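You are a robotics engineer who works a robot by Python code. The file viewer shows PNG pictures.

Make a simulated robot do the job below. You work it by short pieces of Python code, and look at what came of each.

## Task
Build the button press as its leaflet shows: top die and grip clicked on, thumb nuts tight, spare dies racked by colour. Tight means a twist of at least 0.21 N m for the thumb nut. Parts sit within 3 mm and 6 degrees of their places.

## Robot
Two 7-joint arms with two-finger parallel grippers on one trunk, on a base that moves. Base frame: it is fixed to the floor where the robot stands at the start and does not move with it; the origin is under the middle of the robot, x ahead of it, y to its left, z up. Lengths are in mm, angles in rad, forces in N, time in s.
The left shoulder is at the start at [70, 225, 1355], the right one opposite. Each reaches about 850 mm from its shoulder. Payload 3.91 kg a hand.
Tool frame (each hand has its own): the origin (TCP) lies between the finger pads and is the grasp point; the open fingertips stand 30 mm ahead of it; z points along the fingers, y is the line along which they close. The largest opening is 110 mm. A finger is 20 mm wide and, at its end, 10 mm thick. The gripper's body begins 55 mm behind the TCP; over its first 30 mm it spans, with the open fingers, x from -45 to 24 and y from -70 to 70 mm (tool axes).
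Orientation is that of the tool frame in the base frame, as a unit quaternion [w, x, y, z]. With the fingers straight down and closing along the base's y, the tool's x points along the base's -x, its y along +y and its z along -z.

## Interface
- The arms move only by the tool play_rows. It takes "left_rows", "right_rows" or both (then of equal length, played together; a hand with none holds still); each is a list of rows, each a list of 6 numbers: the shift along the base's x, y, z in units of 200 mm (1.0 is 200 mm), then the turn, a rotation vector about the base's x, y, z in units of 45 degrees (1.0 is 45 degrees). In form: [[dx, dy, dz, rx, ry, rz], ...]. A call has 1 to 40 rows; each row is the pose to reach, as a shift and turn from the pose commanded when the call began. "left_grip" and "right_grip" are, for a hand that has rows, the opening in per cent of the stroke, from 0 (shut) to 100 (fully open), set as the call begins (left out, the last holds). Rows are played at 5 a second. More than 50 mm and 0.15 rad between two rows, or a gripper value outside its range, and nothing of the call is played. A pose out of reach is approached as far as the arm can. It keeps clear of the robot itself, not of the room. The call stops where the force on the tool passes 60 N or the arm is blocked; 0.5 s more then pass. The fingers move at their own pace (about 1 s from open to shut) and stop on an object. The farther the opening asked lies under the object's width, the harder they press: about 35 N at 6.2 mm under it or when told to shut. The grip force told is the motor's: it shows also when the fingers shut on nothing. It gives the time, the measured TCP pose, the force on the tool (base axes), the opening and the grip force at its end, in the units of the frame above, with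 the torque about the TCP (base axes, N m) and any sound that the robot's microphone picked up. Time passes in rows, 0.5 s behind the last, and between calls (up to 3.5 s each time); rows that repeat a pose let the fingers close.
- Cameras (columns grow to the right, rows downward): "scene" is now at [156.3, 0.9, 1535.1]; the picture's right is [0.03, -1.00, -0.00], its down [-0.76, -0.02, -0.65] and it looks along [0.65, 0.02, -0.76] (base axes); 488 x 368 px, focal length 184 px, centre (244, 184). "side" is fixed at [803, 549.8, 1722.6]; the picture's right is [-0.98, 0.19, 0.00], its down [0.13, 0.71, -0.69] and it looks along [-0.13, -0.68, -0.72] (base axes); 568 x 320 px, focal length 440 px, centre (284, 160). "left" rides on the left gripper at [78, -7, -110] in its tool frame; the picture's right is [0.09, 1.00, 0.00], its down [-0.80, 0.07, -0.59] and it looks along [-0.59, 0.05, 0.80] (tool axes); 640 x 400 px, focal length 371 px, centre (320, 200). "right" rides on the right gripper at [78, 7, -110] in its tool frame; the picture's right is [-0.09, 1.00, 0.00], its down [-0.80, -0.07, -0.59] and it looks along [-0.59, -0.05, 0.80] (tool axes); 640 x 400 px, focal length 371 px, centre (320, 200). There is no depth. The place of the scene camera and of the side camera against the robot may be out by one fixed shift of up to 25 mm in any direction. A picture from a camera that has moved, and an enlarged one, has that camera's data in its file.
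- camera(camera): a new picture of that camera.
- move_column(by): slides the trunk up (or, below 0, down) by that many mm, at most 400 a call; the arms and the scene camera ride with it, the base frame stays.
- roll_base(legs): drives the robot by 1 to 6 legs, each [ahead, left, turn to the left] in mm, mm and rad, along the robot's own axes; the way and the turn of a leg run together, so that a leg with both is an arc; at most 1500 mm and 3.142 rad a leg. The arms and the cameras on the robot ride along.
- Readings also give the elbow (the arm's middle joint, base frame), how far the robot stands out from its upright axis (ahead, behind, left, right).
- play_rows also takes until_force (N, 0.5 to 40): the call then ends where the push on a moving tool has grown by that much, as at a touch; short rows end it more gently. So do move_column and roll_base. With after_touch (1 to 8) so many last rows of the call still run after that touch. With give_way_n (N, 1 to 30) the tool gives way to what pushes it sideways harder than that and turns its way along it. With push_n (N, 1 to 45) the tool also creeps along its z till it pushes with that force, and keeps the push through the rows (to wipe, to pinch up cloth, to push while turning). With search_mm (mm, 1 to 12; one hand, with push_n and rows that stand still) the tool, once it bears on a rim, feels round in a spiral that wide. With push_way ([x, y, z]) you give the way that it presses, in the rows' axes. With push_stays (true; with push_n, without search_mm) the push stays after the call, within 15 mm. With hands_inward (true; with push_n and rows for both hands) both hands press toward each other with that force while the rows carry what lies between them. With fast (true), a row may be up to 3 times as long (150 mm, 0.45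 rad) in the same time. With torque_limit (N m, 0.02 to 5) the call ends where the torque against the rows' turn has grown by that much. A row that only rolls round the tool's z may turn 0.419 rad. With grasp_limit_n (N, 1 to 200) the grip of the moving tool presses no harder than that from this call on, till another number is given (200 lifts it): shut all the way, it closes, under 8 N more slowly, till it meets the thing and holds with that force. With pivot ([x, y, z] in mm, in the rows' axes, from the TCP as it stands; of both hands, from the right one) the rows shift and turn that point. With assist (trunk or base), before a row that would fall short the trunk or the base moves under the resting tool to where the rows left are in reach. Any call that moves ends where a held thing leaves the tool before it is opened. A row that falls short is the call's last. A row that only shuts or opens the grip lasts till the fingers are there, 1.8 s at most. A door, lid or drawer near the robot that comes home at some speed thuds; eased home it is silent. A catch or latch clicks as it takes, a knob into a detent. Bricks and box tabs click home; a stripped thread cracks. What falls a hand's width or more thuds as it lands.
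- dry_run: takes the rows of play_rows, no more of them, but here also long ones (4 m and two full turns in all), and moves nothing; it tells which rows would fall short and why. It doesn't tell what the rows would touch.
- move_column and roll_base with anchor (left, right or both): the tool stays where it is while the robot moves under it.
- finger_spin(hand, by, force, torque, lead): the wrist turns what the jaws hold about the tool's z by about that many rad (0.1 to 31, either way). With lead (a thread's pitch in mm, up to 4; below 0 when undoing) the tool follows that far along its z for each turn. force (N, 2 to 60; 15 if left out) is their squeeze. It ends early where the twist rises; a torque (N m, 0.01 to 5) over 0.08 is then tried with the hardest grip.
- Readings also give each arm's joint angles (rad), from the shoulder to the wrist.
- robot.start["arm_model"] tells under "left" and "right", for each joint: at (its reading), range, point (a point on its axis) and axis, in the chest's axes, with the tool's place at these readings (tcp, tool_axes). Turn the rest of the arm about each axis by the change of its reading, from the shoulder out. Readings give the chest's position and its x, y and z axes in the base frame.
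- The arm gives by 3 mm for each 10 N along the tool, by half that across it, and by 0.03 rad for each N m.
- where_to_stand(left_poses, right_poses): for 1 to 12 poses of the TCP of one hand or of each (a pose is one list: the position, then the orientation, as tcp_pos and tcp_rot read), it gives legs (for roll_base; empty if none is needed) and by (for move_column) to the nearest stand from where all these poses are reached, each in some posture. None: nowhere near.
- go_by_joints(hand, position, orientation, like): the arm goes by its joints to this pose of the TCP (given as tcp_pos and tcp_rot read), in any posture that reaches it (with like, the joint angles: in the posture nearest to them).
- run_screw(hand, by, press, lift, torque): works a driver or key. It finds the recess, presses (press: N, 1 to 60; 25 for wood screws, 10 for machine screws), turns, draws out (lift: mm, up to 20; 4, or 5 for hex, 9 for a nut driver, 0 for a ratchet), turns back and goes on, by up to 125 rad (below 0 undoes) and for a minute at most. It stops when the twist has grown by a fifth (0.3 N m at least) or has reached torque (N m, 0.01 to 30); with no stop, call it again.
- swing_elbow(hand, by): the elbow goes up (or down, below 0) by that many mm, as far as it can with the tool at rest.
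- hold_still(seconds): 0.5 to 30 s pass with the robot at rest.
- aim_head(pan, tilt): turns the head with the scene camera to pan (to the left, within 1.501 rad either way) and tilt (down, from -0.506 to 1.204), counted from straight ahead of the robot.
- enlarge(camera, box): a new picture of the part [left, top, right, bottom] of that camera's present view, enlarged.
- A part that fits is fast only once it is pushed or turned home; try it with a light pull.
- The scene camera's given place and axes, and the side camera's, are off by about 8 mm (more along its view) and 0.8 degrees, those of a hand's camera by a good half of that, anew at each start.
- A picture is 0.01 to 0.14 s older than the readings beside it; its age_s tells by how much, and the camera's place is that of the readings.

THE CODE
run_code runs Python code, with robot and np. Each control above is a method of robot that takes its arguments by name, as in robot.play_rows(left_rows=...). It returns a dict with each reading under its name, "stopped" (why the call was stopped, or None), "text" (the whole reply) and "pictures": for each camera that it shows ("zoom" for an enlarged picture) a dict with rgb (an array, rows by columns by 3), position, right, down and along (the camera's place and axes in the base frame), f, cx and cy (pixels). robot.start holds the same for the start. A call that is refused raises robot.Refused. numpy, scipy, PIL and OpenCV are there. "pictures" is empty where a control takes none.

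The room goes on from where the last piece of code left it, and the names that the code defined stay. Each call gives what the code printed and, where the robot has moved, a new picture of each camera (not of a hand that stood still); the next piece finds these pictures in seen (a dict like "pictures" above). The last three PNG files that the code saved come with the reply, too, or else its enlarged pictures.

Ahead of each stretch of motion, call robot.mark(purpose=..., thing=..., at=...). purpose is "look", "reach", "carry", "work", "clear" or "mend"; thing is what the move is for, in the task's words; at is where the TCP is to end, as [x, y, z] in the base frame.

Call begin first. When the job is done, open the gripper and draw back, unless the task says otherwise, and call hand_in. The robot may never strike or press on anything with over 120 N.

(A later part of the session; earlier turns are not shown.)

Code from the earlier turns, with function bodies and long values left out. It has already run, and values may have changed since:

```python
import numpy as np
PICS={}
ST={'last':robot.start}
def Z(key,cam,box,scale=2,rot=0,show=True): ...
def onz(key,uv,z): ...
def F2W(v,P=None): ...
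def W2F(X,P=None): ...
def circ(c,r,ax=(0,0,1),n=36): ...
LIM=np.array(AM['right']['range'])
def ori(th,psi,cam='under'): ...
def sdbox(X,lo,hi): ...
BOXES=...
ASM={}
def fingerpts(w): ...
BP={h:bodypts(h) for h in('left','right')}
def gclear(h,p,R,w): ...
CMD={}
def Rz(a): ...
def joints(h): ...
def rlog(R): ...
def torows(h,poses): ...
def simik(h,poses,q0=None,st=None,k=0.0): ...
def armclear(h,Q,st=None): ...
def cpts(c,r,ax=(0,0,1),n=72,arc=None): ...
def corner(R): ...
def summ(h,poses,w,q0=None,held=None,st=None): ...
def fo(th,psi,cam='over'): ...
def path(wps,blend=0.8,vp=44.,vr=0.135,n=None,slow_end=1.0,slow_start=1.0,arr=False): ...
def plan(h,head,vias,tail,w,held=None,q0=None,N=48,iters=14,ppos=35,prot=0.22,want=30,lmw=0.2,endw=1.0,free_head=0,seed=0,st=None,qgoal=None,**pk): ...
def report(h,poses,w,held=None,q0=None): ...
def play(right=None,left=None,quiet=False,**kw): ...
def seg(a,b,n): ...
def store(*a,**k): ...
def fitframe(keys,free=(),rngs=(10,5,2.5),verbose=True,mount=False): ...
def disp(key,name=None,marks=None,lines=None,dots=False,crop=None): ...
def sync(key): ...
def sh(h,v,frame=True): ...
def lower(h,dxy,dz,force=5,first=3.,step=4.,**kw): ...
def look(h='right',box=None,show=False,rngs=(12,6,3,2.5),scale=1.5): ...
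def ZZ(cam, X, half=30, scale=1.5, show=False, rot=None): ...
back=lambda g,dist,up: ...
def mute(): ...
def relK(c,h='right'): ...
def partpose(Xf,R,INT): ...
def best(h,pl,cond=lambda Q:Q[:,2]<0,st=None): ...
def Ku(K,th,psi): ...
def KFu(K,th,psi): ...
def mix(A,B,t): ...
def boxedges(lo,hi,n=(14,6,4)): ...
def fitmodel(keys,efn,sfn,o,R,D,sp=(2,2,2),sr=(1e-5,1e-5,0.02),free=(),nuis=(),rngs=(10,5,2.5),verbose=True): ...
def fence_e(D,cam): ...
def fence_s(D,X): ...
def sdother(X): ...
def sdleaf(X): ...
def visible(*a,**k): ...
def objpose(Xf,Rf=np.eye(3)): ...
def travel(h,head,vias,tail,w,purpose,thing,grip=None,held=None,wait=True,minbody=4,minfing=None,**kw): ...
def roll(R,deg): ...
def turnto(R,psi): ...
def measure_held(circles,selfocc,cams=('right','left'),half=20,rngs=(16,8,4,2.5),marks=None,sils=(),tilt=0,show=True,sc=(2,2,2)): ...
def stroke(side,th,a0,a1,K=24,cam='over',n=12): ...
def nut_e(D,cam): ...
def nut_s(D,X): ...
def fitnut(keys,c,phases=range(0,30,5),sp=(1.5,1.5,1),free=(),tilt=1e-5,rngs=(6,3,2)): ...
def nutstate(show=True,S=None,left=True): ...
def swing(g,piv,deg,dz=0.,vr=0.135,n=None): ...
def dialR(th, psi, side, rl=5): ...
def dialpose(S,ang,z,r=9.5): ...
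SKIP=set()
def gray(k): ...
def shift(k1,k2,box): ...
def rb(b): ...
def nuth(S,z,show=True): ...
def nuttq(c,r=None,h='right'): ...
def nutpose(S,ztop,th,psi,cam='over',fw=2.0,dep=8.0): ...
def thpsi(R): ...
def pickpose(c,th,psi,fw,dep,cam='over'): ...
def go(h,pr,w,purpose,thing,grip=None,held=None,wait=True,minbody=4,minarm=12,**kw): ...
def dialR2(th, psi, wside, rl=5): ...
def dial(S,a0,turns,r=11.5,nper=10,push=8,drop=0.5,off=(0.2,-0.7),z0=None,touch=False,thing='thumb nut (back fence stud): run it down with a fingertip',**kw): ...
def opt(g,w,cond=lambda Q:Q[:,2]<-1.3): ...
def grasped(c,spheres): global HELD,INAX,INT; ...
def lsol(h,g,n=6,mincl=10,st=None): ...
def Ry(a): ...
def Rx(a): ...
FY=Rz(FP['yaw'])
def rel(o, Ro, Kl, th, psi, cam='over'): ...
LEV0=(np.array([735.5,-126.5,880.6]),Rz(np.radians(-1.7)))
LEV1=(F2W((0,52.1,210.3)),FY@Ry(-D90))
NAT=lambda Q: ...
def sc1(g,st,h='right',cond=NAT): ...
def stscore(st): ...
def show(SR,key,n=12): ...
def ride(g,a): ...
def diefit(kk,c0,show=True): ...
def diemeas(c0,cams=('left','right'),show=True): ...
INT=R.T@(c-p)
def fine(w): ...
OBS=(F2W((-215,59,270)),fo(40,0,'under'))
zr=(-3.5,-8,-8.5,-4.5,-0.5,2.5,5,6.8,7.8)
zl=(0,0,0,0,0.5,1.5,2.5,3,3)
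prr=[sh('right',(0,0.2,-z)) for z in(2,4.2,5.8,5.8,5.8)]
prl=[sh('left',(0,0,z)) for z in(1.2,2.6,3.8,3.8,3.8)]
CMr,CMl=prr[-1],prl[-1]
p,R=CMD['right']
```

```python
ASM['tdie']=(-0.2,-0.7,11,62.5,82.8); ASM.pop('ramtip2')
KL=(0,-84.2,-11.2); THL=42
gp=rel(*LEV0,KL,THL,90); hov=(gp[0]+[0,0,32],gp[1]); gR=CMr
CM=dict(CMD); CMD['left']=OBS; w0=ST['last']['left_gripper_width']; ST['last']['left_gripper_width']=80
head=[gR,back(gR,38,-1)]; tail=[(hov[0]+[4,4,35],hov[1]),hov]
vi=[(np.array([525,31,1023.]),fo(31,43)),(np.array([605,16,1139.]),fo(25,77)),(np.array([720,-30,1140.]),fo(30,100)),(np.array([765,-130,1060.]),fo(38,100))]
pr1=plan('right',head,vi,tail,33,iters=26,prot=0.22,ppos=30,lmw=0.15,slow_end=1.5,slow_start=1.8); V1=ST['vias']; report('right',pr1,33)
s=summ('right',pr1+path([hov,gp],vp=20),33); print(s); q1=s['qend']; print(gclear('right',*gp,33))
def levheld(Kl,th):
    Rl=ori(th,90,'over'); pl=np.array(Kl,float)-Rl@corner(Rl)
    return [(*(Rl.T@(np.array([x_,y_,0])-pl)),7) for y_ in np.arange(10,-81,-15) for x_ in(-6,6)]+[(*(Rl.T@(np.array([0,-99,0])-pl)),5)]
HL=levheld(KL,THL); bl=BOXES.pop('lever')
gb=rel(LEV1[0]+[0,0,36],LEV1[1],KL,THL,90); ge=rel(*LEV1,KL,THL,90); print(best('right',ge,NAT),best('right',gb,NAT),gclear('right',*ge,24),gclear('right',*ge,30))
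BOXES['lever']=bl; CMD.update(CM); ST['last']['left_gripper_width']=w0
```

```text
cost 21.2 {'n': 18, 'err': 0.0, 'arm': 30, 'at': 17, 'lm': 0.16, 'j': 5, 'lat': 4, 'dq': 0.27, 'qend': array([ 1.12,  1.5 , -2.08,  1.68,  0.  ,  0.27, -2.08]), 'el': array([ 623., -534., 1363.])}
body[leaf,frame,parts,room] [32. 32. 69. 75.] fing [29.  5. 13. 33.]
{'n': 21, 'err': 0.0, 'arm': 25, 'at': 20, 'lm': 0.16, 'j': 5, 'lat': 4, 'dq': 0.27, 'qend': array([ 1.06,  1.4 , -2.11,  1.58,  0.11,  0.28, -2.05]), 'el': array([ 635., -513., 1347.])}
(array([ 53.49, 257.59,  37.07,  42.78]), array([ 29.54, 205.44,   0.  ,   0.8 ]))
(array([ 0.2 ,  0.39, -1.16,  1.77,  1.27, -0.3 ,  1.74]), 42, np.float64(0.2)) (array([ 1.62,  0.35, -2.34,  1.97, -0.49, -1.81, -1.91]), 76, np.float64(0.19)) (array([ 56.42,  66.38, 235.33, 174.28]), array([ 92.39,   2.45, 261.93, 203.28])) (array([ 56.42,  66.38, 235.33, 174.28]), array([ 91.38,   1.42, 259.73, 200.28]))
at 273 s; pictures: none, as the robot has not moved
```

```python
CM=dict(CMD); CMD['left']=OBS; ST['last']['left_gripper_width']=80; bl=BOXES.pop('lever'); cand=[]
def levpose(c,roll,yaw=0,pitch=0): return rel(np.array(c,float),Rz(np.radians(yaw))@FY@Rx(np.radians(pitch))@Ry(np.radians(-roll)),KL,THL,90)
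for seed,vi in enumerate(([levpose((760,-40,1020),10),levpose((720,110,1150),30),levpose((620,165,1175),70)],[levpose((770,-30,1050),0),levpose((700,100,1200),20,-10),levpose((590,150,1200),65,-10)])):
    pr2=plan('right',[gp,(gp[0]+[0,0,35],gp[1])],vi,[(gb[0]+[0,0,22],gb[1]),gb],24,HL,q0=q1,iters=28,prot=0.25,ppos=30,lmw=0.15,seed=seed,slow_end=1.6,slow_start=2); report('right',pr2,24,HL); cand.append((pr2,ST['vias']))
    Q,e=simik('right',pr2+path([gb,ge],vp=10),q1); print(np.minimum(Q-LIM[:,0],LIM[:,1]-Q).min(1).round(2),e.max(),armclear('right',Q)[0].round()); print([(tuple(p.round().astype(int).tolist()),thpsi(R_)) for p,R_ in pr2[::2]]); print(Q[-1])
BOXES['lever']=bl; CMD.update(CM); ST['last']['left_gripper_width']=w0
```

```text
cost 23.3 {'n': 18, 'err': 0.0, 'arm': 27, 'at': 0, 'lm': 0.18, 'j': 3, 'lat': 17, 'dq': 0.21, 'qend': array([ 1.64,  0.33, -2.38,  1.97, -0.38, -1.81, -1.98]), 'el': array([ 633., -200., 1394.])}
body[leaf,frame,parts,room] [40. 68. 47. 53.] fing [36. 28.  9. 11.] held [47.  0.  9. 15.]
[0.46 0.48 0.53 0.59 0.65 0.69 0.65 0.58 0.54 0.51 0.49 0.5  0.5  0.48 0.33 0.25 0.2  0.18 0.18 0.16 0.15 0.13 0.12] 2.8685840497877795e-09 [27. 30. 44. 54. 53. 51. 56. 63. 58. 35. 62. 71. 67. 69. 66. 76. 80. 81. 81. 81. 82. 82. 82.]
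[((733, -223, 908), (42, 90)), ((740, -203, 950), (40, 90)), ((761, -143, 1004), (35, 87)), ((762, -87, 1071), (34, 73)), ((751, -37, 1142), (40, 56)), ((720, 24, 1182), (51, 47)), ((666, 79, 1175), (65, 44)), ((615, 72, 1161), (80, 42)), ((582, 60, 1142), (90, 42))]
[ 1.57  0.26 -2.44  1.88 -0.36 -1.81 -1.92]
cost 24.3 {'n': 21, 'err': 0.0, 'arm': 27, 'at': 0, 'lm': 0.2, 'j': 6, 'lat': 20, 'dq': 0.2, 'qend': array([ 1.63,  0.34, -2.37,  1.97, -0.42, -1.81, -1.96]), 'el': array([ 634., -201., 1391.])}
body[leaf,frame,parts,room] [38. 81. 47. 52.] fing [36. 28.  9. 10.] held [46.  0.  9. 15.]
[0.46 0.48 0.53 0.6  0.68 0.71 0.66 0.53 0.41 0.31 0.25 0.23 0.25 0.29 0.32 0.35 0.36 0.3  0.25 0.2  0.2  0.19 0.18 0.16 0.15 0.14] 1.281152218032846e-07 [27. 30. 44. 56. 55. 63. 60. 63. 61. 40. 60. 70. 69. 71. 70. 78. 71. 75. 77. 78. 79. 79. 79. 80. 80. 80.]
[((733, -223, 908), (42, 90)), ((737, -210, 953), (40, 90)), ((753, -167, 1019), (35, 92)), ((756, -121, 1089), (32, 88)), ((722, -76, 1151), (41, 71)), ((683, -27, 1198), (52, 60)), ((638, 35, 1217), (63, 55)), ((602, 81, 1220), (74, 51)), ((591, 75, 1191), (81, 46)), ((584, 63, 1159), (88, 43)), ((582, 60, 1130), (90, 42))]
[ 1.57  0.27 -2.43  1.88 -0.4  -1.82 -1.9 ]
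at 273 s; pictures: none, as the robot has not moved
```

```python
CMD['right'],CMD['left']=CMr,CMl; gl0=CMl
prr=[CMr,CMr]+pr1
prl=[gl0,gl0,(gl0[0]+[0,0,7],gl0[1]),(gl0[0]+[-2,0,17],gl0[1])]; prl+=path([prl[-1],(gl0[0]+[-30,6,36],gl0[1]),(gl0[0]+[-110,30,50],mix(gl0[1],OBS[1],0.5)),OBS],slow_start=1.0,slow_end=1.6); print(len(prl),len(prr))
# the right waits under the arm until the left has left its way
nw=3; prr=[CMr]*2+path([CMr,back(CMr,30,-1)],n=4,slow_end=0.3)
CM=dict(CMD); CMD['left']=OBS; ST['last']['left_gripper_width']=0
rest=path([back(CMr,30,-1),back(CMr,42,0)]+V1+tail,slow_start=1.3,slow_end=1.5); prr+=rest; CMD.update(CM)
prl+=[OBS]*(len(prr)-len(prl))
d=[]
for a_,b_ in zip(prr,prl):
    CMD['left']=b_; d.append(round(float(sdother(np.concatenate([BP['right'],fingerpts(33)])@a_[1].T+a_[0]).min())))
CMD['left']=OBS; print(d,summ('right',prr,33)); report('right',prr,33); CMD.update(CM)
```

```text
12 20
[22, 22, 28, 36, 50, 55, 68, 72, 69, 86, 126, 174, 216, 262, 305, 339, 368, 397, 425, 453, 480, 491, 492] {'n': 23, 'err': 0.0, 'arm': 30, 'at': 22, 'lm': 0.14, 'j': 5, 'lat': 9, 'dq': 0.27, 'qend': array([ 1.07,  1.5 , -2.02,  1.68, -0.  ,  0.27, -2.09]), 'el': array([ 623., -535., 1363.])}
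body[leaf,frame,parts,room] [32. 22. 69. 75.] fing [29.  4. 13. 33.]
at 273 s; pictures: none, as the robot has not moved
```

```python
t=robot.dry_run(left_rows=torows('left',prl),right_rows=torows('right',prr))['text']; print(t[:200]); assert 'every row' in t
robot.mark(purpose='reach',thing='lever',at=prr[-1][0].tolist())
r=play(right=prr,left=prl,right_grip=30); print(abs(joints('right')-summ('right',[prr[-1]],33)['qend']).max())
k2=look('left',box=[120,0,540,260],rngs=(16,8,4,2.5)); kk=ZZ('left',F2W((0,0,80)),30,1.5); disp(kk,lines=[circ(F2W((-0.17,-0.7,82.8)),11),circ(F2W((-0.17,-0.7,62.8)),11)])
k=ZZ('right',LEV0[0]+[0,-70,5],45,1.6); sync(k); disp(k)
```

```text
every row is in reach
right 23 rows, dt 6.1 pos [ 731.9 -223.3  930.4] err [-0.73 -0.    0.01] [0.1  0.13 0.01]  F [ 0.5 -0.3 -0.6] M [-0.03, -0.04, 0.01] w 33.3 gf 0.0 
  q [ 1.02  1.51 -1.97  1.69  0.01  0.26 -2.09] elbow [626.0, -538.2, 1366.9] armclear [26.]
left 23 rows, dt 6.1 pos [ 388.1  171.9 1152.8] err [ 0.55  2.53 -0.58] [0.   0.12 0.21]  F [-0.3  0.2  0. ] M [0.0, 0.02, -0.03] w 0.0 gf 27.1 
  q [ 1.9   1.11 -2.09  2.2  -0.62 -0.12  1.7 ] elbow [-56.8, 219.4, 1430.1] armclear [-87.]
0.019
  fit: pts 94 strong 93 inl 93 rms px 0.28
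   ('left', 93) [-1.52  0.6  -0.21] [-0.04 -0.11 -0.04]
sync left [ 0.13  1.43 -0.55] [-0.04  0.03  0.08]
sync right [-0.84 -0.94  0.02] [0.15 0.08 0.03]
at 279 s; pictures: scene, right, left, side, l342.png, r343.png
```

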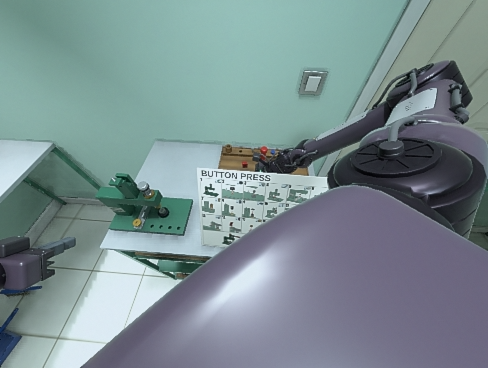

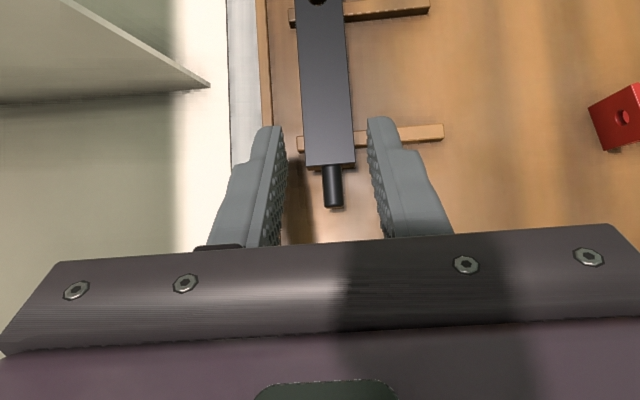

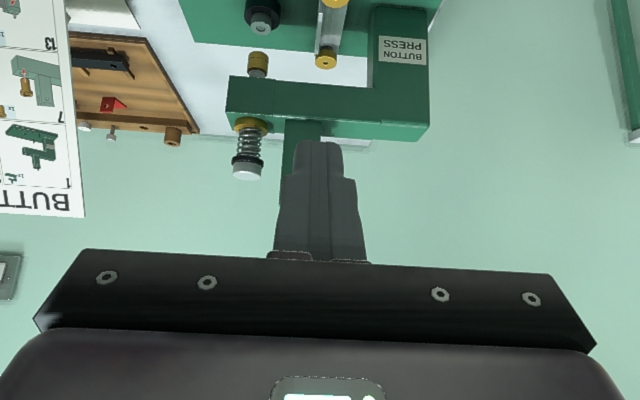

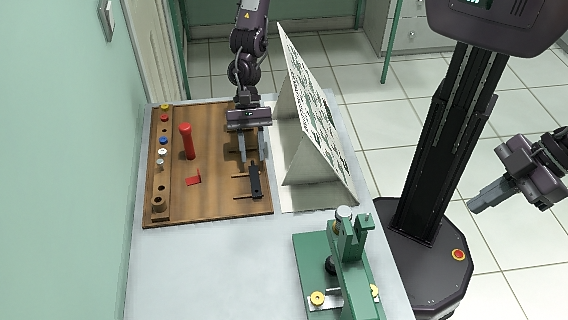

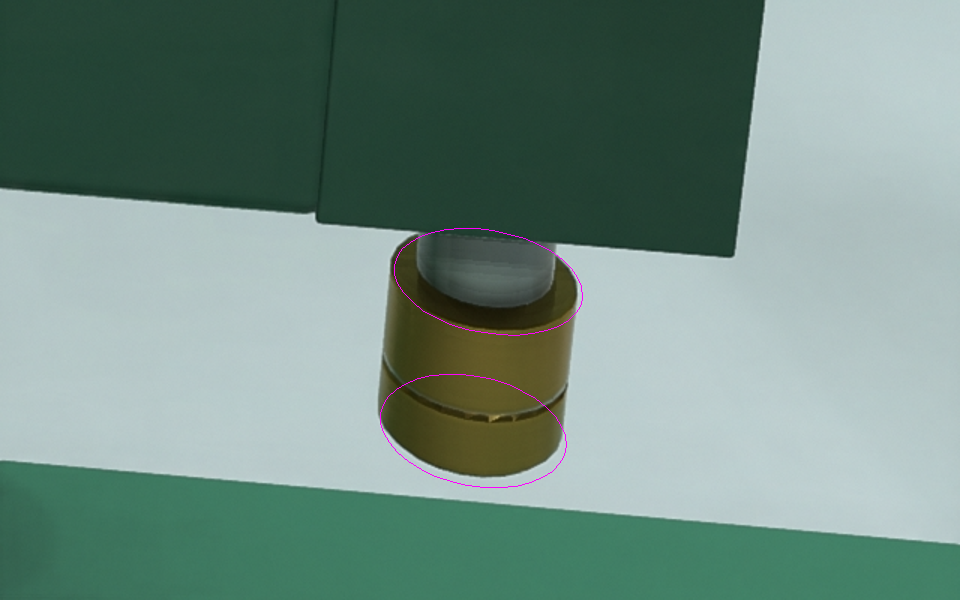

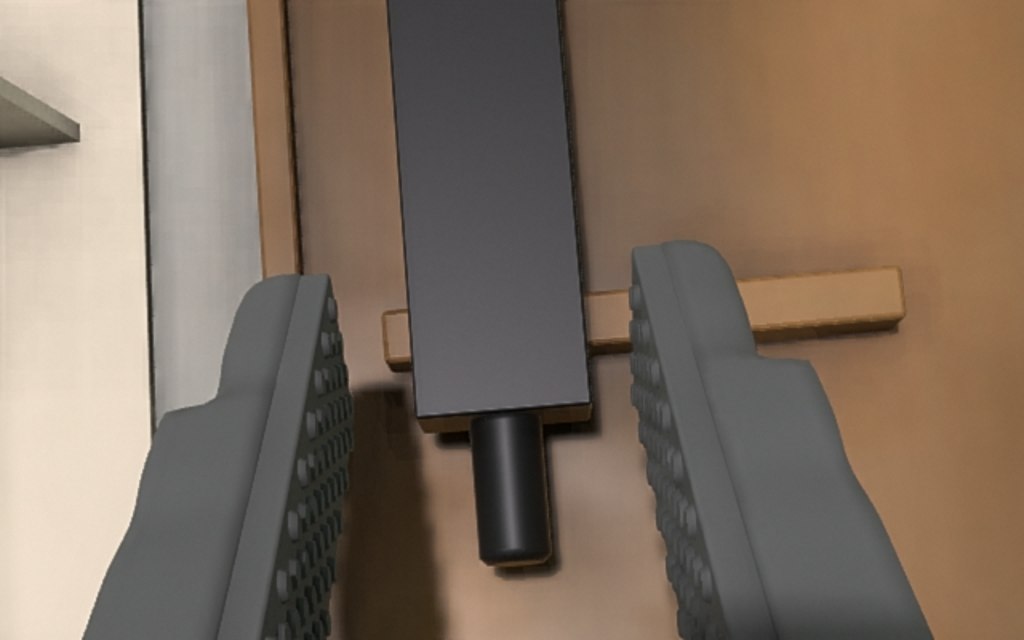

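```python
A,B,C,D_=[onz(k,uv,886.6) for uv in((417,416),(589,402),(388,0),(560,0))]; print(A,B,C,D_,np.linalg.norm(A-B))
print([onz(k,uv,874.6) for uv in((386,362),(592,343),(903,316),(384,312),(900,268))]); print(onz(k,(515,560),883))
ex=((C-A)+(D_-B))/2; yaw=np.arctan2(-ex[0],ex[1]); print(np.degrees(yaw)); E=(A+B)/2; print(E)
```

```text
[ 721.33 -208.54  886.6 ] [ 744.65 -209.21  886.6 ] [ 722.9  -149.07  886.6 ] [ 746.8  -152.24  886.6 ] 23.332207293014022
[array([ 716.61, -197.63,  874.6 ]), array([ 746.66, -198.24,  874.6 ]), array([ 791.05, -199.39,  874.6 ]), array([ 717.01, -190.17,  874.6 ]), array([ 791.56, -192.36,  874.6 ])]
[ 732.48 -229.13  883.  ]
-1.832308747534909
[ 732.99 -208.88  886.6 ]
at 279 s; pictures: none, as the robot has not moved
```

```python
LD={'w':12.,'t':6.,'e':16.,'L':84.,'hr':4.7,'sr':5.,'sl':20.}
def lev_e(D,cam):
    E=boxedges((-D['w'],-D['L'],-D['t']),(D['w'],D['e'],D['t']),(7,22,4))+[cpts((0,0,s*D['t']),D['hr'],n=24) for s in(1,-1)]
    d=np.array([cam[0],cam[2]]); n=np.linalg.norm(d); u=d/n; v=np.array([-u[1],u[0]]); s_=D['sr']/n
    for sg in(1,-1):
        q=D['sr']*(s_*u+sg*np.sqrt(1-s_**2)*v); E.append(seg((q[0],-D['L']-1,q[1]),(q[0],-D['L']-D['sl']+1.5,q[1]),6))
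    return E
def lev_s(D,X):
    b=np.maximum(sdbox(X,(-D['w'],-D['L'],-D['t']),(D['w'],D['e'],D['t'])),D['hr']-np.hypot(X[...,0],X[...,1]))
    return np.minimum(b,np.maximum(np.hypot(X[...,0],X[...,2])-D['sr'],abs(X[...,1]+D['L']+D['sl']/2)-D['sl']/2))
Z('rl','right',[220,0,440,220],1.5,0,show=False); kd=ZZ('side',LEV0[0]+[0,-45,0],50,1.5); SKIP.update(['lever','r1','r2'])
Ro=Rz(yaw); o=E-[0,0,6]+Ro@np.array([0,84,0.]); D=dict(LD)
o,Ro=fitmodel(['rl',kd],lev_e,lev_s,o,Ro,D,sp=(1,1,0.5),sr=(1e-4,1e-4,0.01),free=('w','t','e','L','hr','sr'),nuis=(PICS[kd]['stop'],)); SKIP.clear()
print(o,np.degrees(rlog(Ro)),{k_:round(v,2) for k_,v in D.items()}); disp('rl',dots=True); disp(kd,dots=True)
```

```text
fit: pts 217 strong 214 inl 175 rms px 0.4
[ 735.17 -124.3   880.68] [ 0.   -0.   -1.56] {'w': np.float64(11.93), 't': np.float64(5.94), 'e': np.float64(15.85), 'L': np.float64(84.69), 'hr': np.float64(4.62), 'sr': np.float64(4.78), 'sl': 20.0}
at 279 s; pictures: rl.png, d344.png
```

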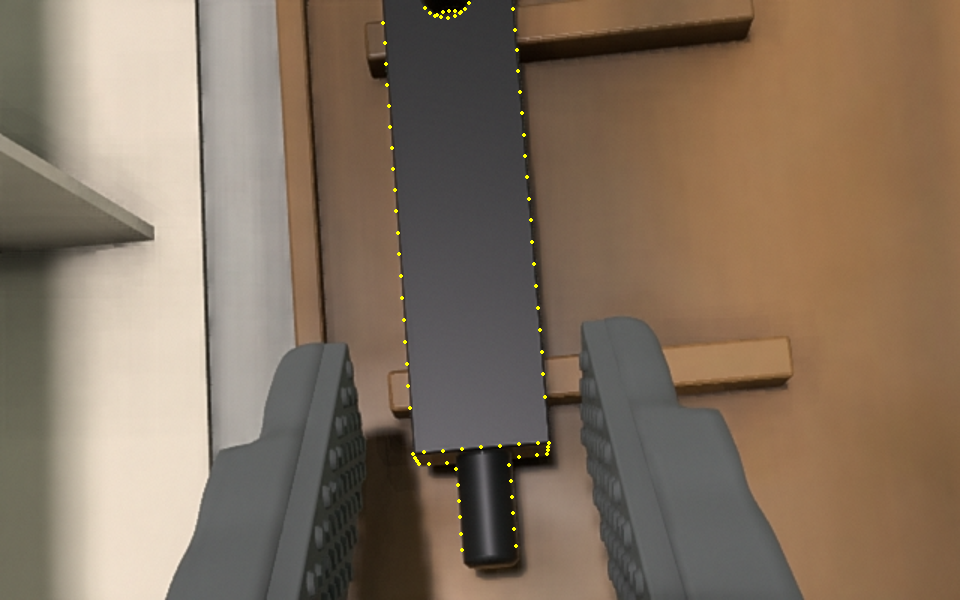

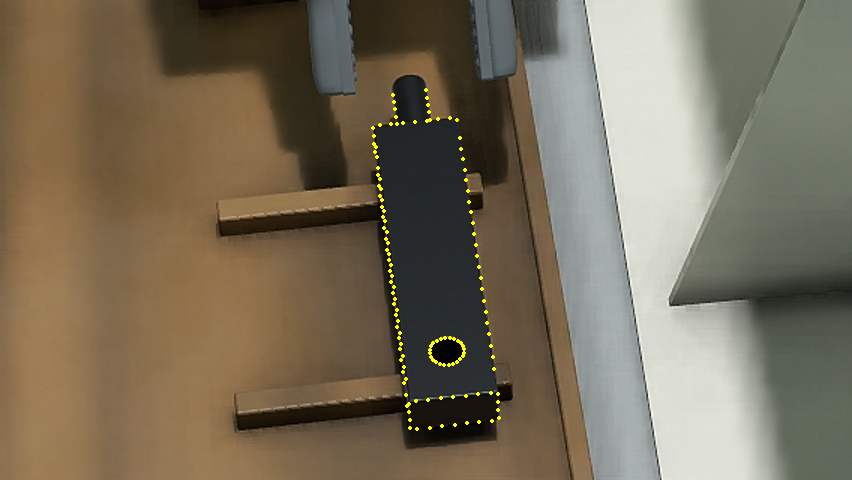

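```python
LD.update({'w':12.,'t':6.,'e':16.,'L':84.4,'hr':4.62,'sr':4.8}); LEV0=(o.copy(),Ro.copy()); KL=(0,-84.3,-11.3)
gp=rel(*LEV0,KL,THL,90); BOXES['r2']=[np.array([716.6,-198.3,868.6]),np.array([791.5,-190,874.6])]; bl=BOXES.pop('lever'); print(gclear('right',*gp,33.3))
pr=path([CMD['right'],gp],vp=14,slow_end=1.5); print(summ('right',pr,33))
robot.mark(purpose='reach',thing='lever',at=gp[0].tolist())
r=play(right=pr,left=[CMD['left']]*len(pr),left_grip=80)
Z('rl','right',[220,0,440,220],1.5,0,show=False); sync('rl'); SKIP.update(['lever','r1','r2']); D=dict(LD)
o,Ro=fitmodel(['rl'],lev_e,lev_s,*LEV0,D,sp=(1.5,1.5,1),sr=(1e-4,1e-4,0.01)); SKIP.clear(); p,R=CMD['right']; print('K in lever',(p+R@corner(R)-o)@Ro,np.degrees(rlog(Ro.T@R@ori(THL,90,'over').T))); disp('rl',dots=True)
```

```text
(array([ 53.47, 255.7 ,  36.85,  42.76]), array([ 29.23, 203.38,   2.95,   0.78]))
{'n': 5, 'err': 0.0, 'arm': 25, 'at': 4, 'lm': 0.57, 'j': 3, 'lat': 4, 'dq': 0.03, 'qend': array([ 0.97,  1.41, -2.  ,  1.58,  0.09,  0.28, -2.06]), 'el': array([ 633., -516., 1344.])}
right 5 rows, dt 2.2 pos [ 733.2 -218.3  897.5] err [ 0.67  2.9  -0.87] [ 0.1   0.13 -0.13]  F [ 0.2  0.1 -0.1] M [-0.02, 0.01, 0.03] w 33.3 gf 0.1 
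  q [ 1.03  1.4  -2.08  1.59  0.12  0.27 -2.05] elbow [636.8, -510.0, 1345.2] armclear [23.]
left 5 rows, dt 2.2 pos [ 387.1  171.1 1151.4] err [-0.64  0.04 -1.37] [0.05 0.33 0.1 ]  F [-0.1 -1.2 -0.4] M [0.0, -0.02, -0.03] w 88.1 gf 0.2 
  q [ 1.9   1.11 -2.08  2.2  -0.62 -0.12  1.7 ] elbow [-57.3, 216.5, 1429.2] armclear [-88.]
sync right [ 0.41  1.97 -0.78] [ 0.1   0.08 -0.09]
  fit: pts 60 strong 60 inl 50 rms px 0.57
K in lever [  0.54 -82.32 -10.97] [ 0.11  0.11 -0.11]
at 281 s; pictures: scene, right, left, side, rl.png
```

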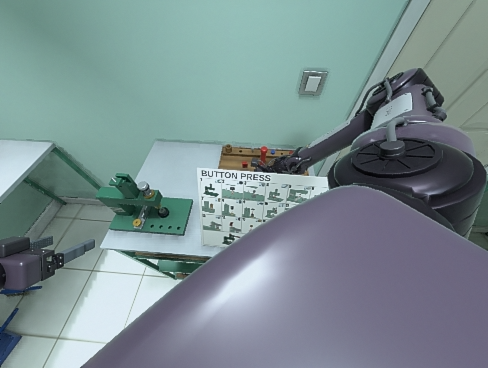

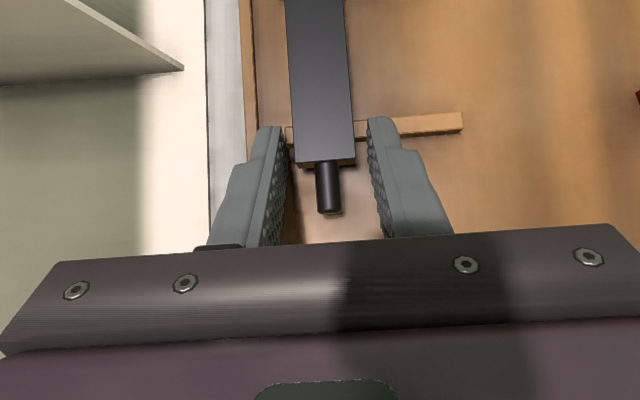

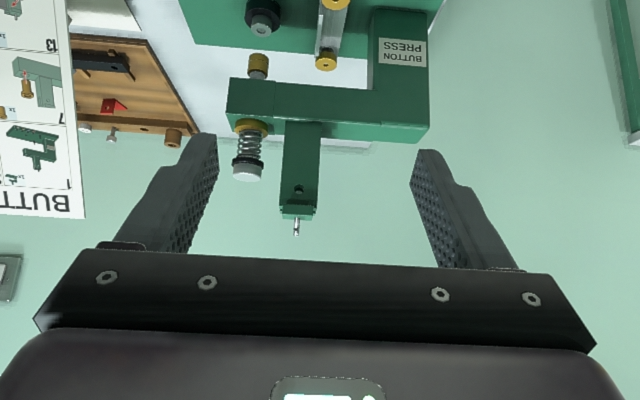

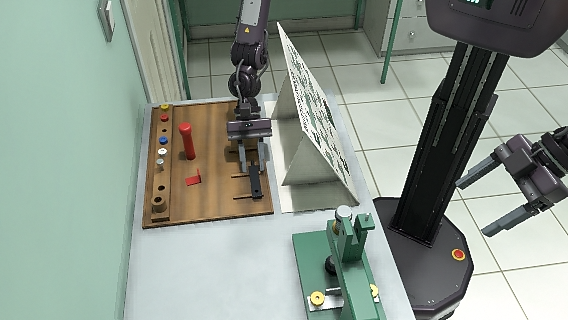

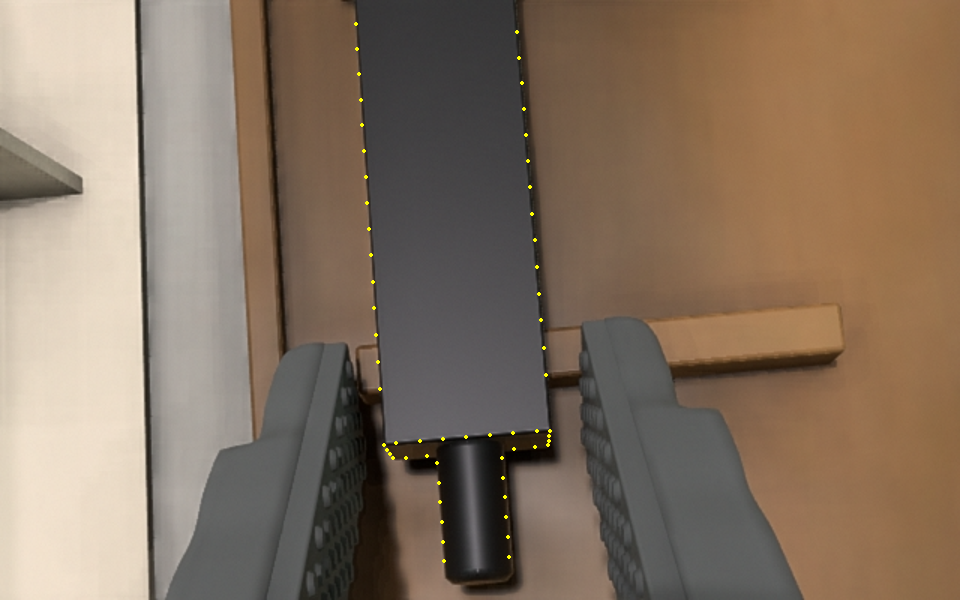

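```python
p,R=CMD['right']; g1=(p+Ro@np.array([-0.4,-1.8,0]),R); KL=((g1[0]+R@corner(R)-o)@Ro)*[0,1,1]; print(KL); HL=levheld(KL,THL)
gb=rel(F2W((5,52.1,210.3+36)),LEV1[1],KL,THL,90)
pr2=plan('right',[g1,(g1[0]+[0,0,35],R)],cand[0][1],[(gb[0]+[6,0,20],gb[1]),gb],24,HL,iters=14,prot=0.1,ppos=15,lmw=0.15,slow_end=1.8,slow_start=2.4,vp=38,vr=0.12)
pr=[g1,g1]+pr2
r=go('right',pr,24,'carry','lever',grip=0,held=HL,wait=False)
k=look(box=[0,0,640,260]); k2=look('left',box=[120,0,540,260])
Z('rl','right',[120,0,440,220],1.5,0,show=False); kk=ZZ('left',F2W((0,15,235)),42,1.5); kd=ZZ('side',F2W((0,15,235)),45,1.5)
p,R=CMD['right']; Rl=ori(THL,90,'over'); Ro=R@Rl.T; o=p-Ro@(KL-Rl@corner(Rl)); print('pred',W2F(o),np.degrees(rlog(FY.T@Ro@LEV1[1].T@FY)))
D=dict(LD); o,Ro=fitmodel(['rl',kk,kd],lev_e,lev_s,o,Ro,D,sp=(3,3,2),sr=(0.06,0.02,0.02),rngs=(16,8,4,2.5)); print('fit',W2F(o),np.degrees(rlog(FY.T@Ro@LEV1[1].T@FY)))
for k_ in('rl',kk,kd): disp(k_,dots=True)
```

```text
[  0.   -84.12 -10.97]
cost 23.0 {'n': 21, 'err': 0.0, 'arm': 26, 'at': 0, 'lm': 0.2, 'j': 6, 'lat': 20, 'dq': 0.2, 'qend': array([ 1.63,  0.35, -2.36,  1.97, -0.46, -1.8 , -1.93]), 'el': array([ 636., -203., 1391.])}
body[leaf,frame,parts,room] [46. 59. 36. 42.] fing [33. 28.  2. -0.] held [43.  5. -2.  4.]
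right 23 rows, dt 5.6 pos [ 587.9   59.5 1133.6] err [ 1.25 -0.76  3.92] [-0.18 -0.19 -0.2 ]  F [-0.7 -0.7 -1.9] M [-0.11, 0.02, 0.01] w 23.3 gf 35.3 
  q [ 1.61  0.37 -2.32  1.98 -0.53 -1.83 -1.9 ] elbow [641.8, -209.7, 1380.7] armclear [72.]
  posture off plan by 0.07
  fit: pts 59 strong 59 inl 57 rms px 0.27
   ('right', 95) [-0.73  0.22  0.41] [-0.03 -0.02 -0.01]
sync right [ 1.91 -1.04  2.01] [-0.2  -0.09 -0.21]
  fit: pts 177 strong 174 inl 167 rms px 0.39
   ('left', 95) [-0.92 -0.18 -0.24] [ 0.01 -0.07 -0.04]
sync left [-1.57  0.96 -0.6 ] [-0.17  0.19 -0.01]
pred [  7.47  50.96 248.37] [-0.22 -0.13 -0.24]
  fit: pts 260 strong 253 inl 167 rms px 0.5
fit [  5.86  51.31 247.62] [-0.8  -1.06 -0.44]
at 287 s; pictures: scene, right, side, rl.png, l347.png, d348.png
```

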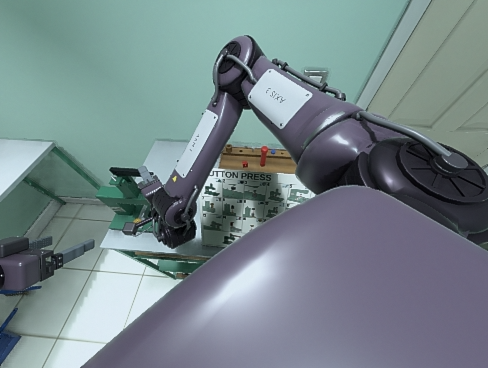

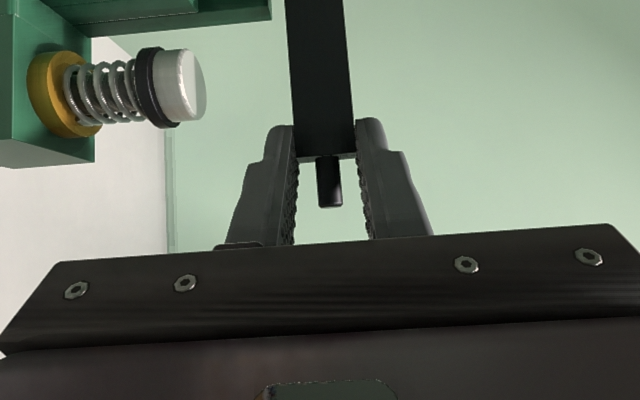

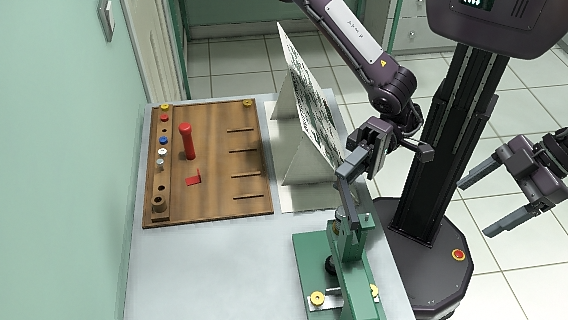

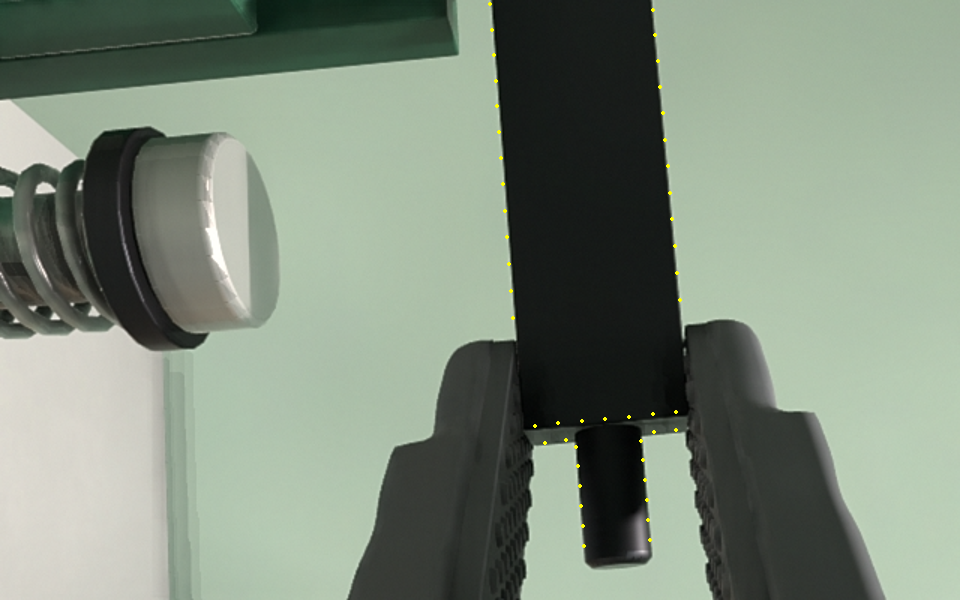

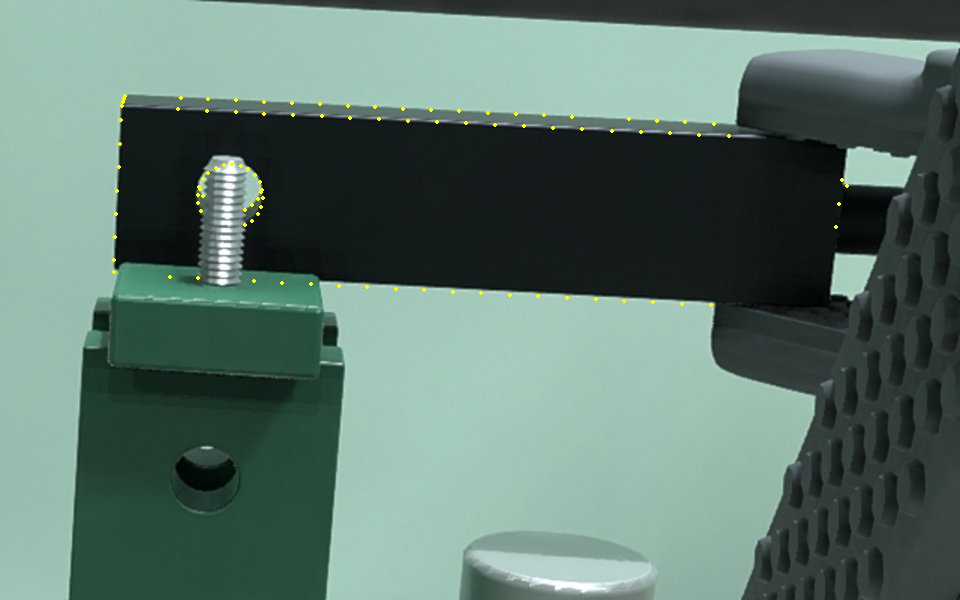

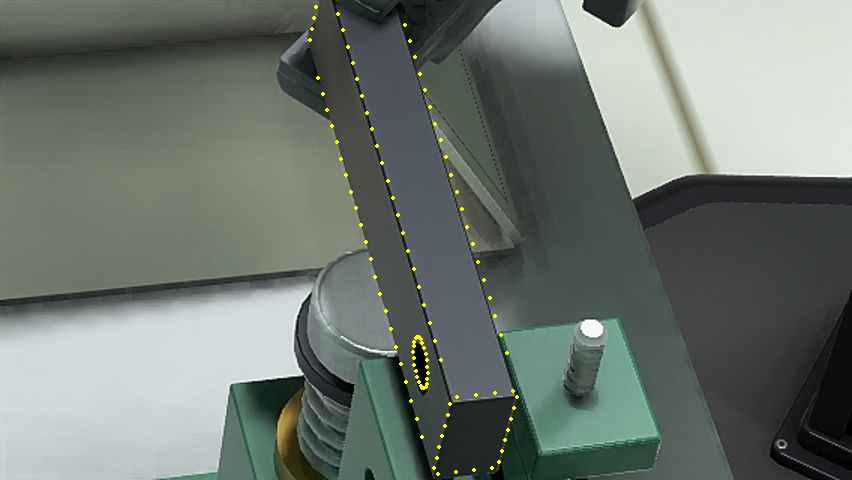

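```python
def sidecal(X=(0,45,190),half=70):
    k_=ZZ('side',F2W(X),half,1.5); fitframe([k_],rngs=(6,3,2)); return k_
def levstate(o=None,Ro=None,show=True,cams=('r','l','d'),sync_=True):
    if sync_: look(box=[0,0,640,260]); look('left',box=[120,0,540,260])
    p,R=CMD['right']
    if o is None: o=p+R@LIN[0]; Ro=R@LIN[1]; print('pred',W2F(o),np.degrees(rlog(FY.T@Ro@LEV1[1].T@FY)))
    ks=[]
    if 'r' in cams: Z('rl','right',[120,0,440,220],1.2,0,show=False); ks.append('rl')
    if 'l' in cams: ks.append(ZZ('left',o+Ro@np.array([0,-37,0.]),40,1.5))
    if 'd' in cams: ASM['_lev']=[tuple(W2F(o)-[6,85,12]),tuple(W2F(o)+[6,16,12])]; sidecal(); ASM.pop('_lev'); ks.append(ZZ('side',o+Ro@np.array([0,-30,0.]),45,1.5))
    D=dict(LD); o,Ro=fitmodel(ks,lev_e,lev_s,o,Ro,D,sp=(2,2,2),sr=(0.02,0.006,0.02),rngs=(8,4,2.5)); print('fit',W2F(o),np.degrees(rlog(FY.T@Ro@LEV1[1].T@FY)))
    if show:
        for k_ in ks: disp(k_,dots=True)
    return o,Ro
p,R=CMD['right']; Ro=R@Rl.T
o,Ro=levstate(o+[0.7,0,0],Ro); LIN=(R.T@(o-p),R.T@Ro); print('K in lever',(p+R@Rl.T@Rl@np.array([-10,0,30.])-o)@Ro)
```

```text
fit: pts 59 strong 59 inl 57 rms px 0.28
   ('right', 95) [-0.73  0.22  0.41] [-0.03 -0.03 -0.01]
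sync right [-0. -0.  0.] [-0.  0.  0.]
  fit: pts 178 strong 175 inl 166 rms px 0.39
   ('left', 95) [-0.92 -0.17 -0.25] [ 0.01 -0.07 -0.04]
sync left [-0.01 -0.01  0.01] [ 0.  0. -0.]
  fit: pts 166 strong 165 inl 153 rms px 0.49
   ('side', 0) [ 0.4  -0.15 -0.4 ] [ 0.04 -0.04 -0.02]
  fit: pts 255 strong 254 inl 192 rms px 0.6
fit [  6.25  51.29 247.68] [-0.75 -0.32 -0.59]
K in lever [ -0.14 -84.38 -12.7 ]
at 287 s; pictures: rl.png, l351.png, d353.png
```

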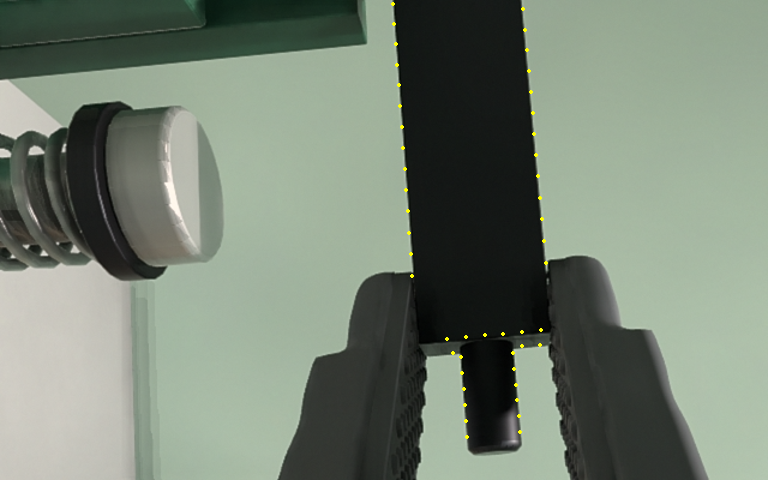

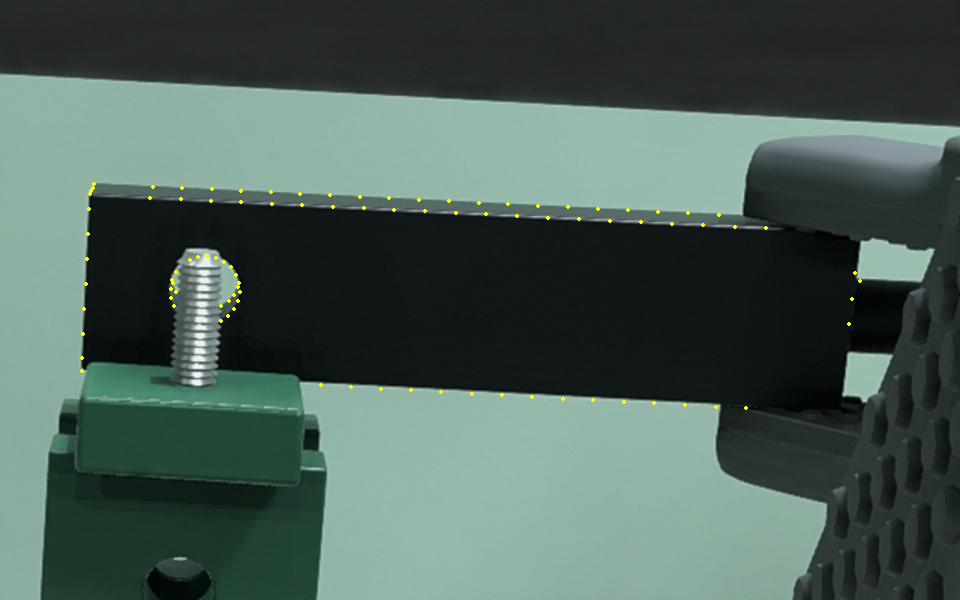

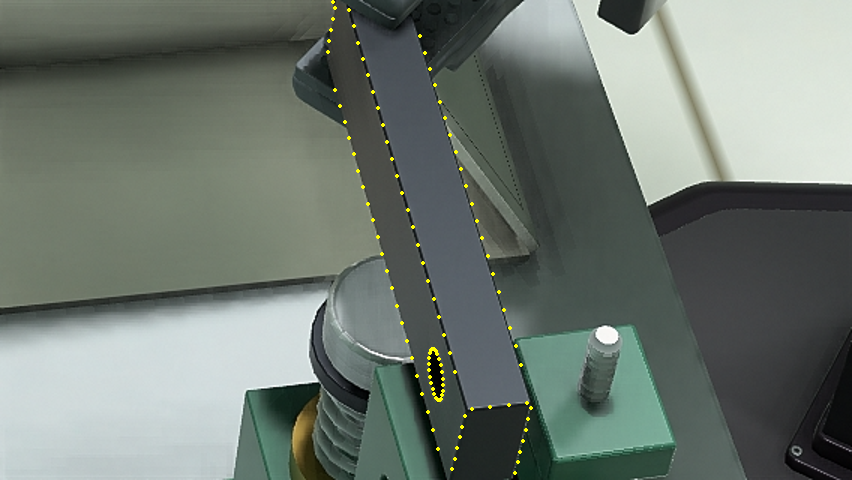

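```python
def levtool(Xf,Rw=None):
    Rw=LEV1[1] if Rw is None else Rw; R=Rw@LIN[1].T; return (F2W(Xf)-R@LIN[0],R)
t1=levtool((2.5,52.0,245.5)); t2=levtool((-0.9,52.1,243.5))
robot.mark(purpose='carry',thing='lever',at=levtool((0,52.1,210.3))[0].tolist())
r=play(right=[t1,t2])
o,Ro=levstate()
```

```text
right 2 rows, dt 1.0 pos [ 582.1   60.7 1125.9] err [-0.45  0.76 -0.82] [-0.06 -0.31 -0.37]  F [ 2.3  0.1 -1.6] M [-0.11, 0.05, -0.17] w 23.3 gf 35.2 
  q [ 1.58  0.35 -2.32  1.96 -0.53 -1.85 -1.89] elbow [637.6, -200.5, 1380.4] armclear [72.]
  fit: pts 69 strong 69 inl 64 rms px 0.27
   ('right', 96) [-0.22  0.65  0.06] [-0.04 -0.02 -0.01]
sync right [-0.38 -0.82 -1.17] [-0.03 -0.23 -0.4 ]
  fit: pts 177 strong 176 inl 159 rms px 0.43
   ('left', 96) [-0.78 -0.09 -0.24] [ 0.02 -0.05 -0.04]
sync left [ 0.51 -0.16  0.04] [ 0.03  0.02 -0.04]
pred [ -0.54  51.21 242.27] [-0.03 -0.28 -0.45]
  fit: pts 165 strong 162 inl 158 rms px 0.51
   ('side', 0) [ 0.4  -0.12 -0.41] [ 0.04 -0.03 -0.02]
  fit: pts 246 strong 246 inl 196 rms px 0.59
fit [ -0.75  50.99 242.59] [ 0.11 -0.51 -0.45]
at 288 s; pictures: scene, right, side, rl.png, l356.png, d358.png
```

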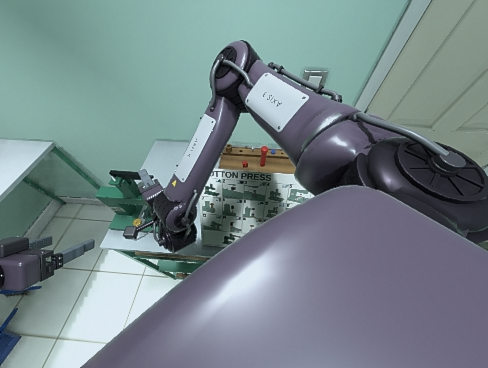

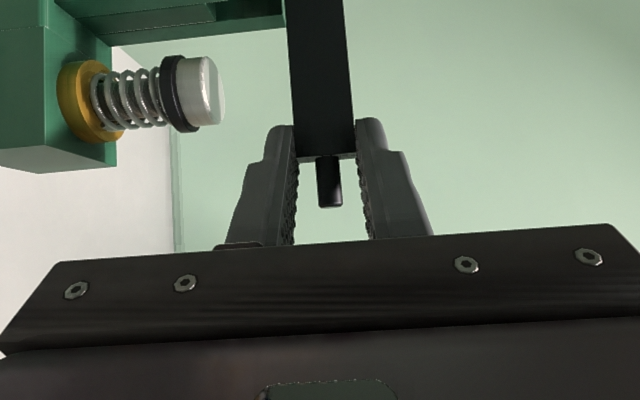

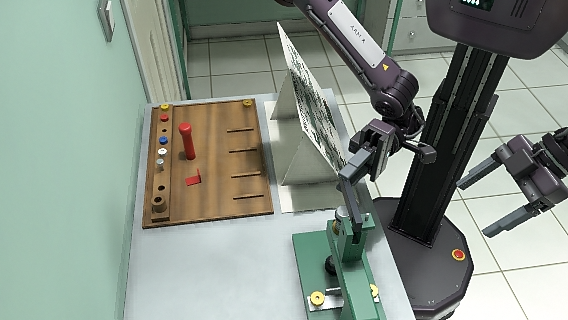

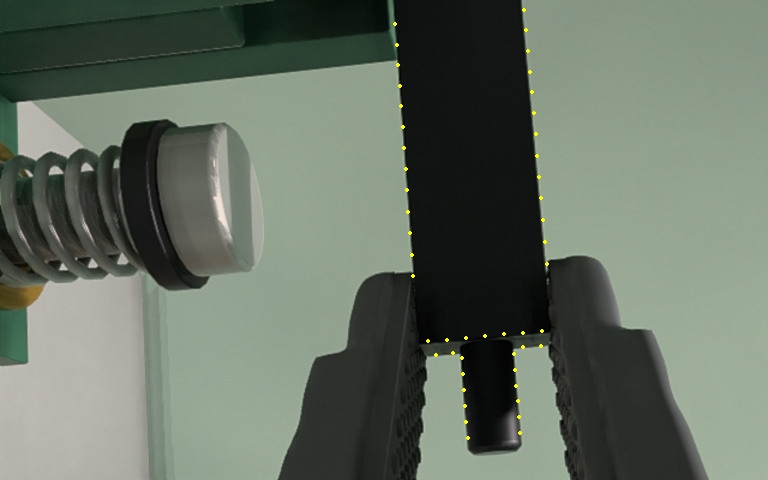

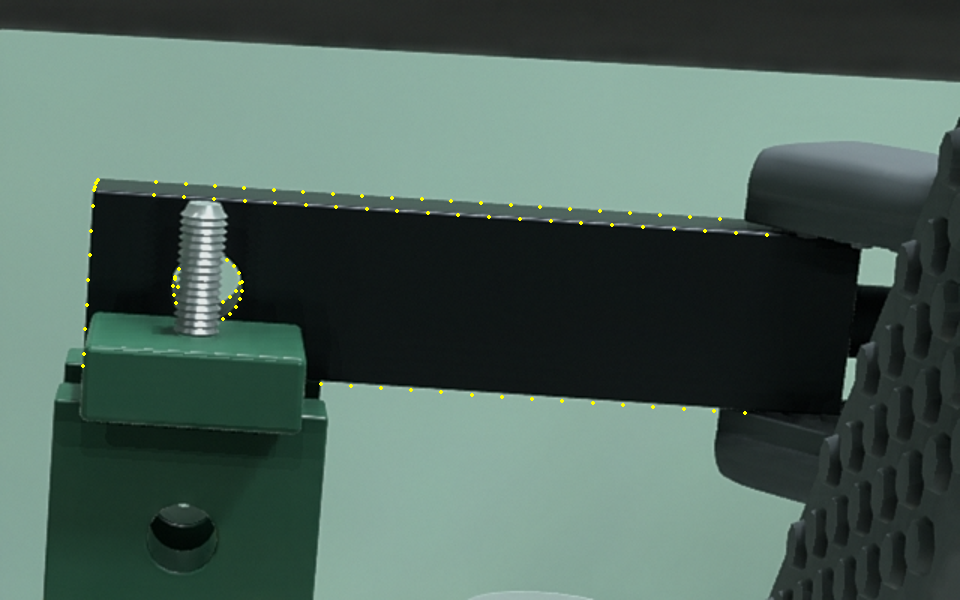

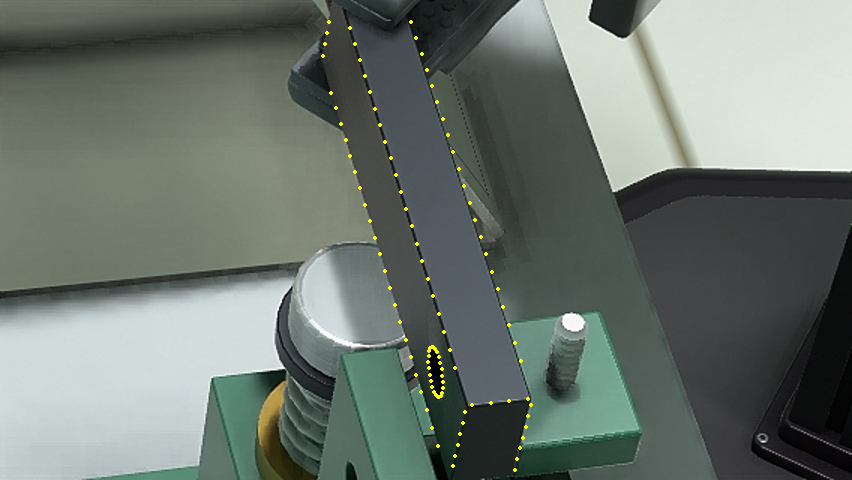

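```python
r=lower('right',(0.5,1.0),33.3,force=5,first=3.5,step=5)
o,Ro=levstate(cams=('r','l'),show=False); disp('rl',dots=True)
kk=ZZ('left',F2W((-10,52.1,210.3)),12,1.5); disp(kk,lines=[circ(F2W((-17.3,52.14,210.28)),4.56,FY[:,0]) if 0 else F2W(np.c_[np.full(40,-17.3),52.14+4.56*np.cos(np.linspace(0,6.3,40)),210.28+4.56*np.sin(np.linspace(0,6.3,40))])]); kk2=ZZ('left',F2W((0,10,205)),35,1.5,show=True)
```

```text
right 7 rows, dt 1.7 pos [ 582.7   61.6 1092.4] err [0.05 1.42 0.23] [0.45 0.2  0.16]  F [ 2.2 -0.5 -0.8] M [-0.03, 0.07, -0.23] w 23.3 gf 34.9 
  q [ 1.53  0.28 -2.38  1.87 -0.52 -1.85 -1.81] elbow [625.1, -186.9, 1363.6] armclear [74.]
  went [  0.51   2.42 -33.07]
  fit: pts 103 strong 84 inl 81 rms px 0.26
   ('right', 97) [ 1.14  0.73 -0.17] [-0.05  0.02 -0.01]
sync right [-0.7  -0.47  1.14] [0.4  0.13 0.1 ]
  fit: pts 177 strong 176 inl 167 rms px 0.37
   ('left', 97) [-0.94 -0.35 -0.48] [ 0.05 -0.09 -0.07]
sync left [-0.38 -0.13 -0.14] [-0.01 -0.04  0.05]
pred [ -0.93  51.9  210.88] [ 0.43 -0.11 -0.33]
  fit: pts 90 strong 90 inl 64 rms px 0.45
fit [ -0.86  51.48 210.6 ] [ 0.29 -0.29 -0.17]
at 289 s; pictures: scene, right, side, rl.png, l362.png, l363.png
```

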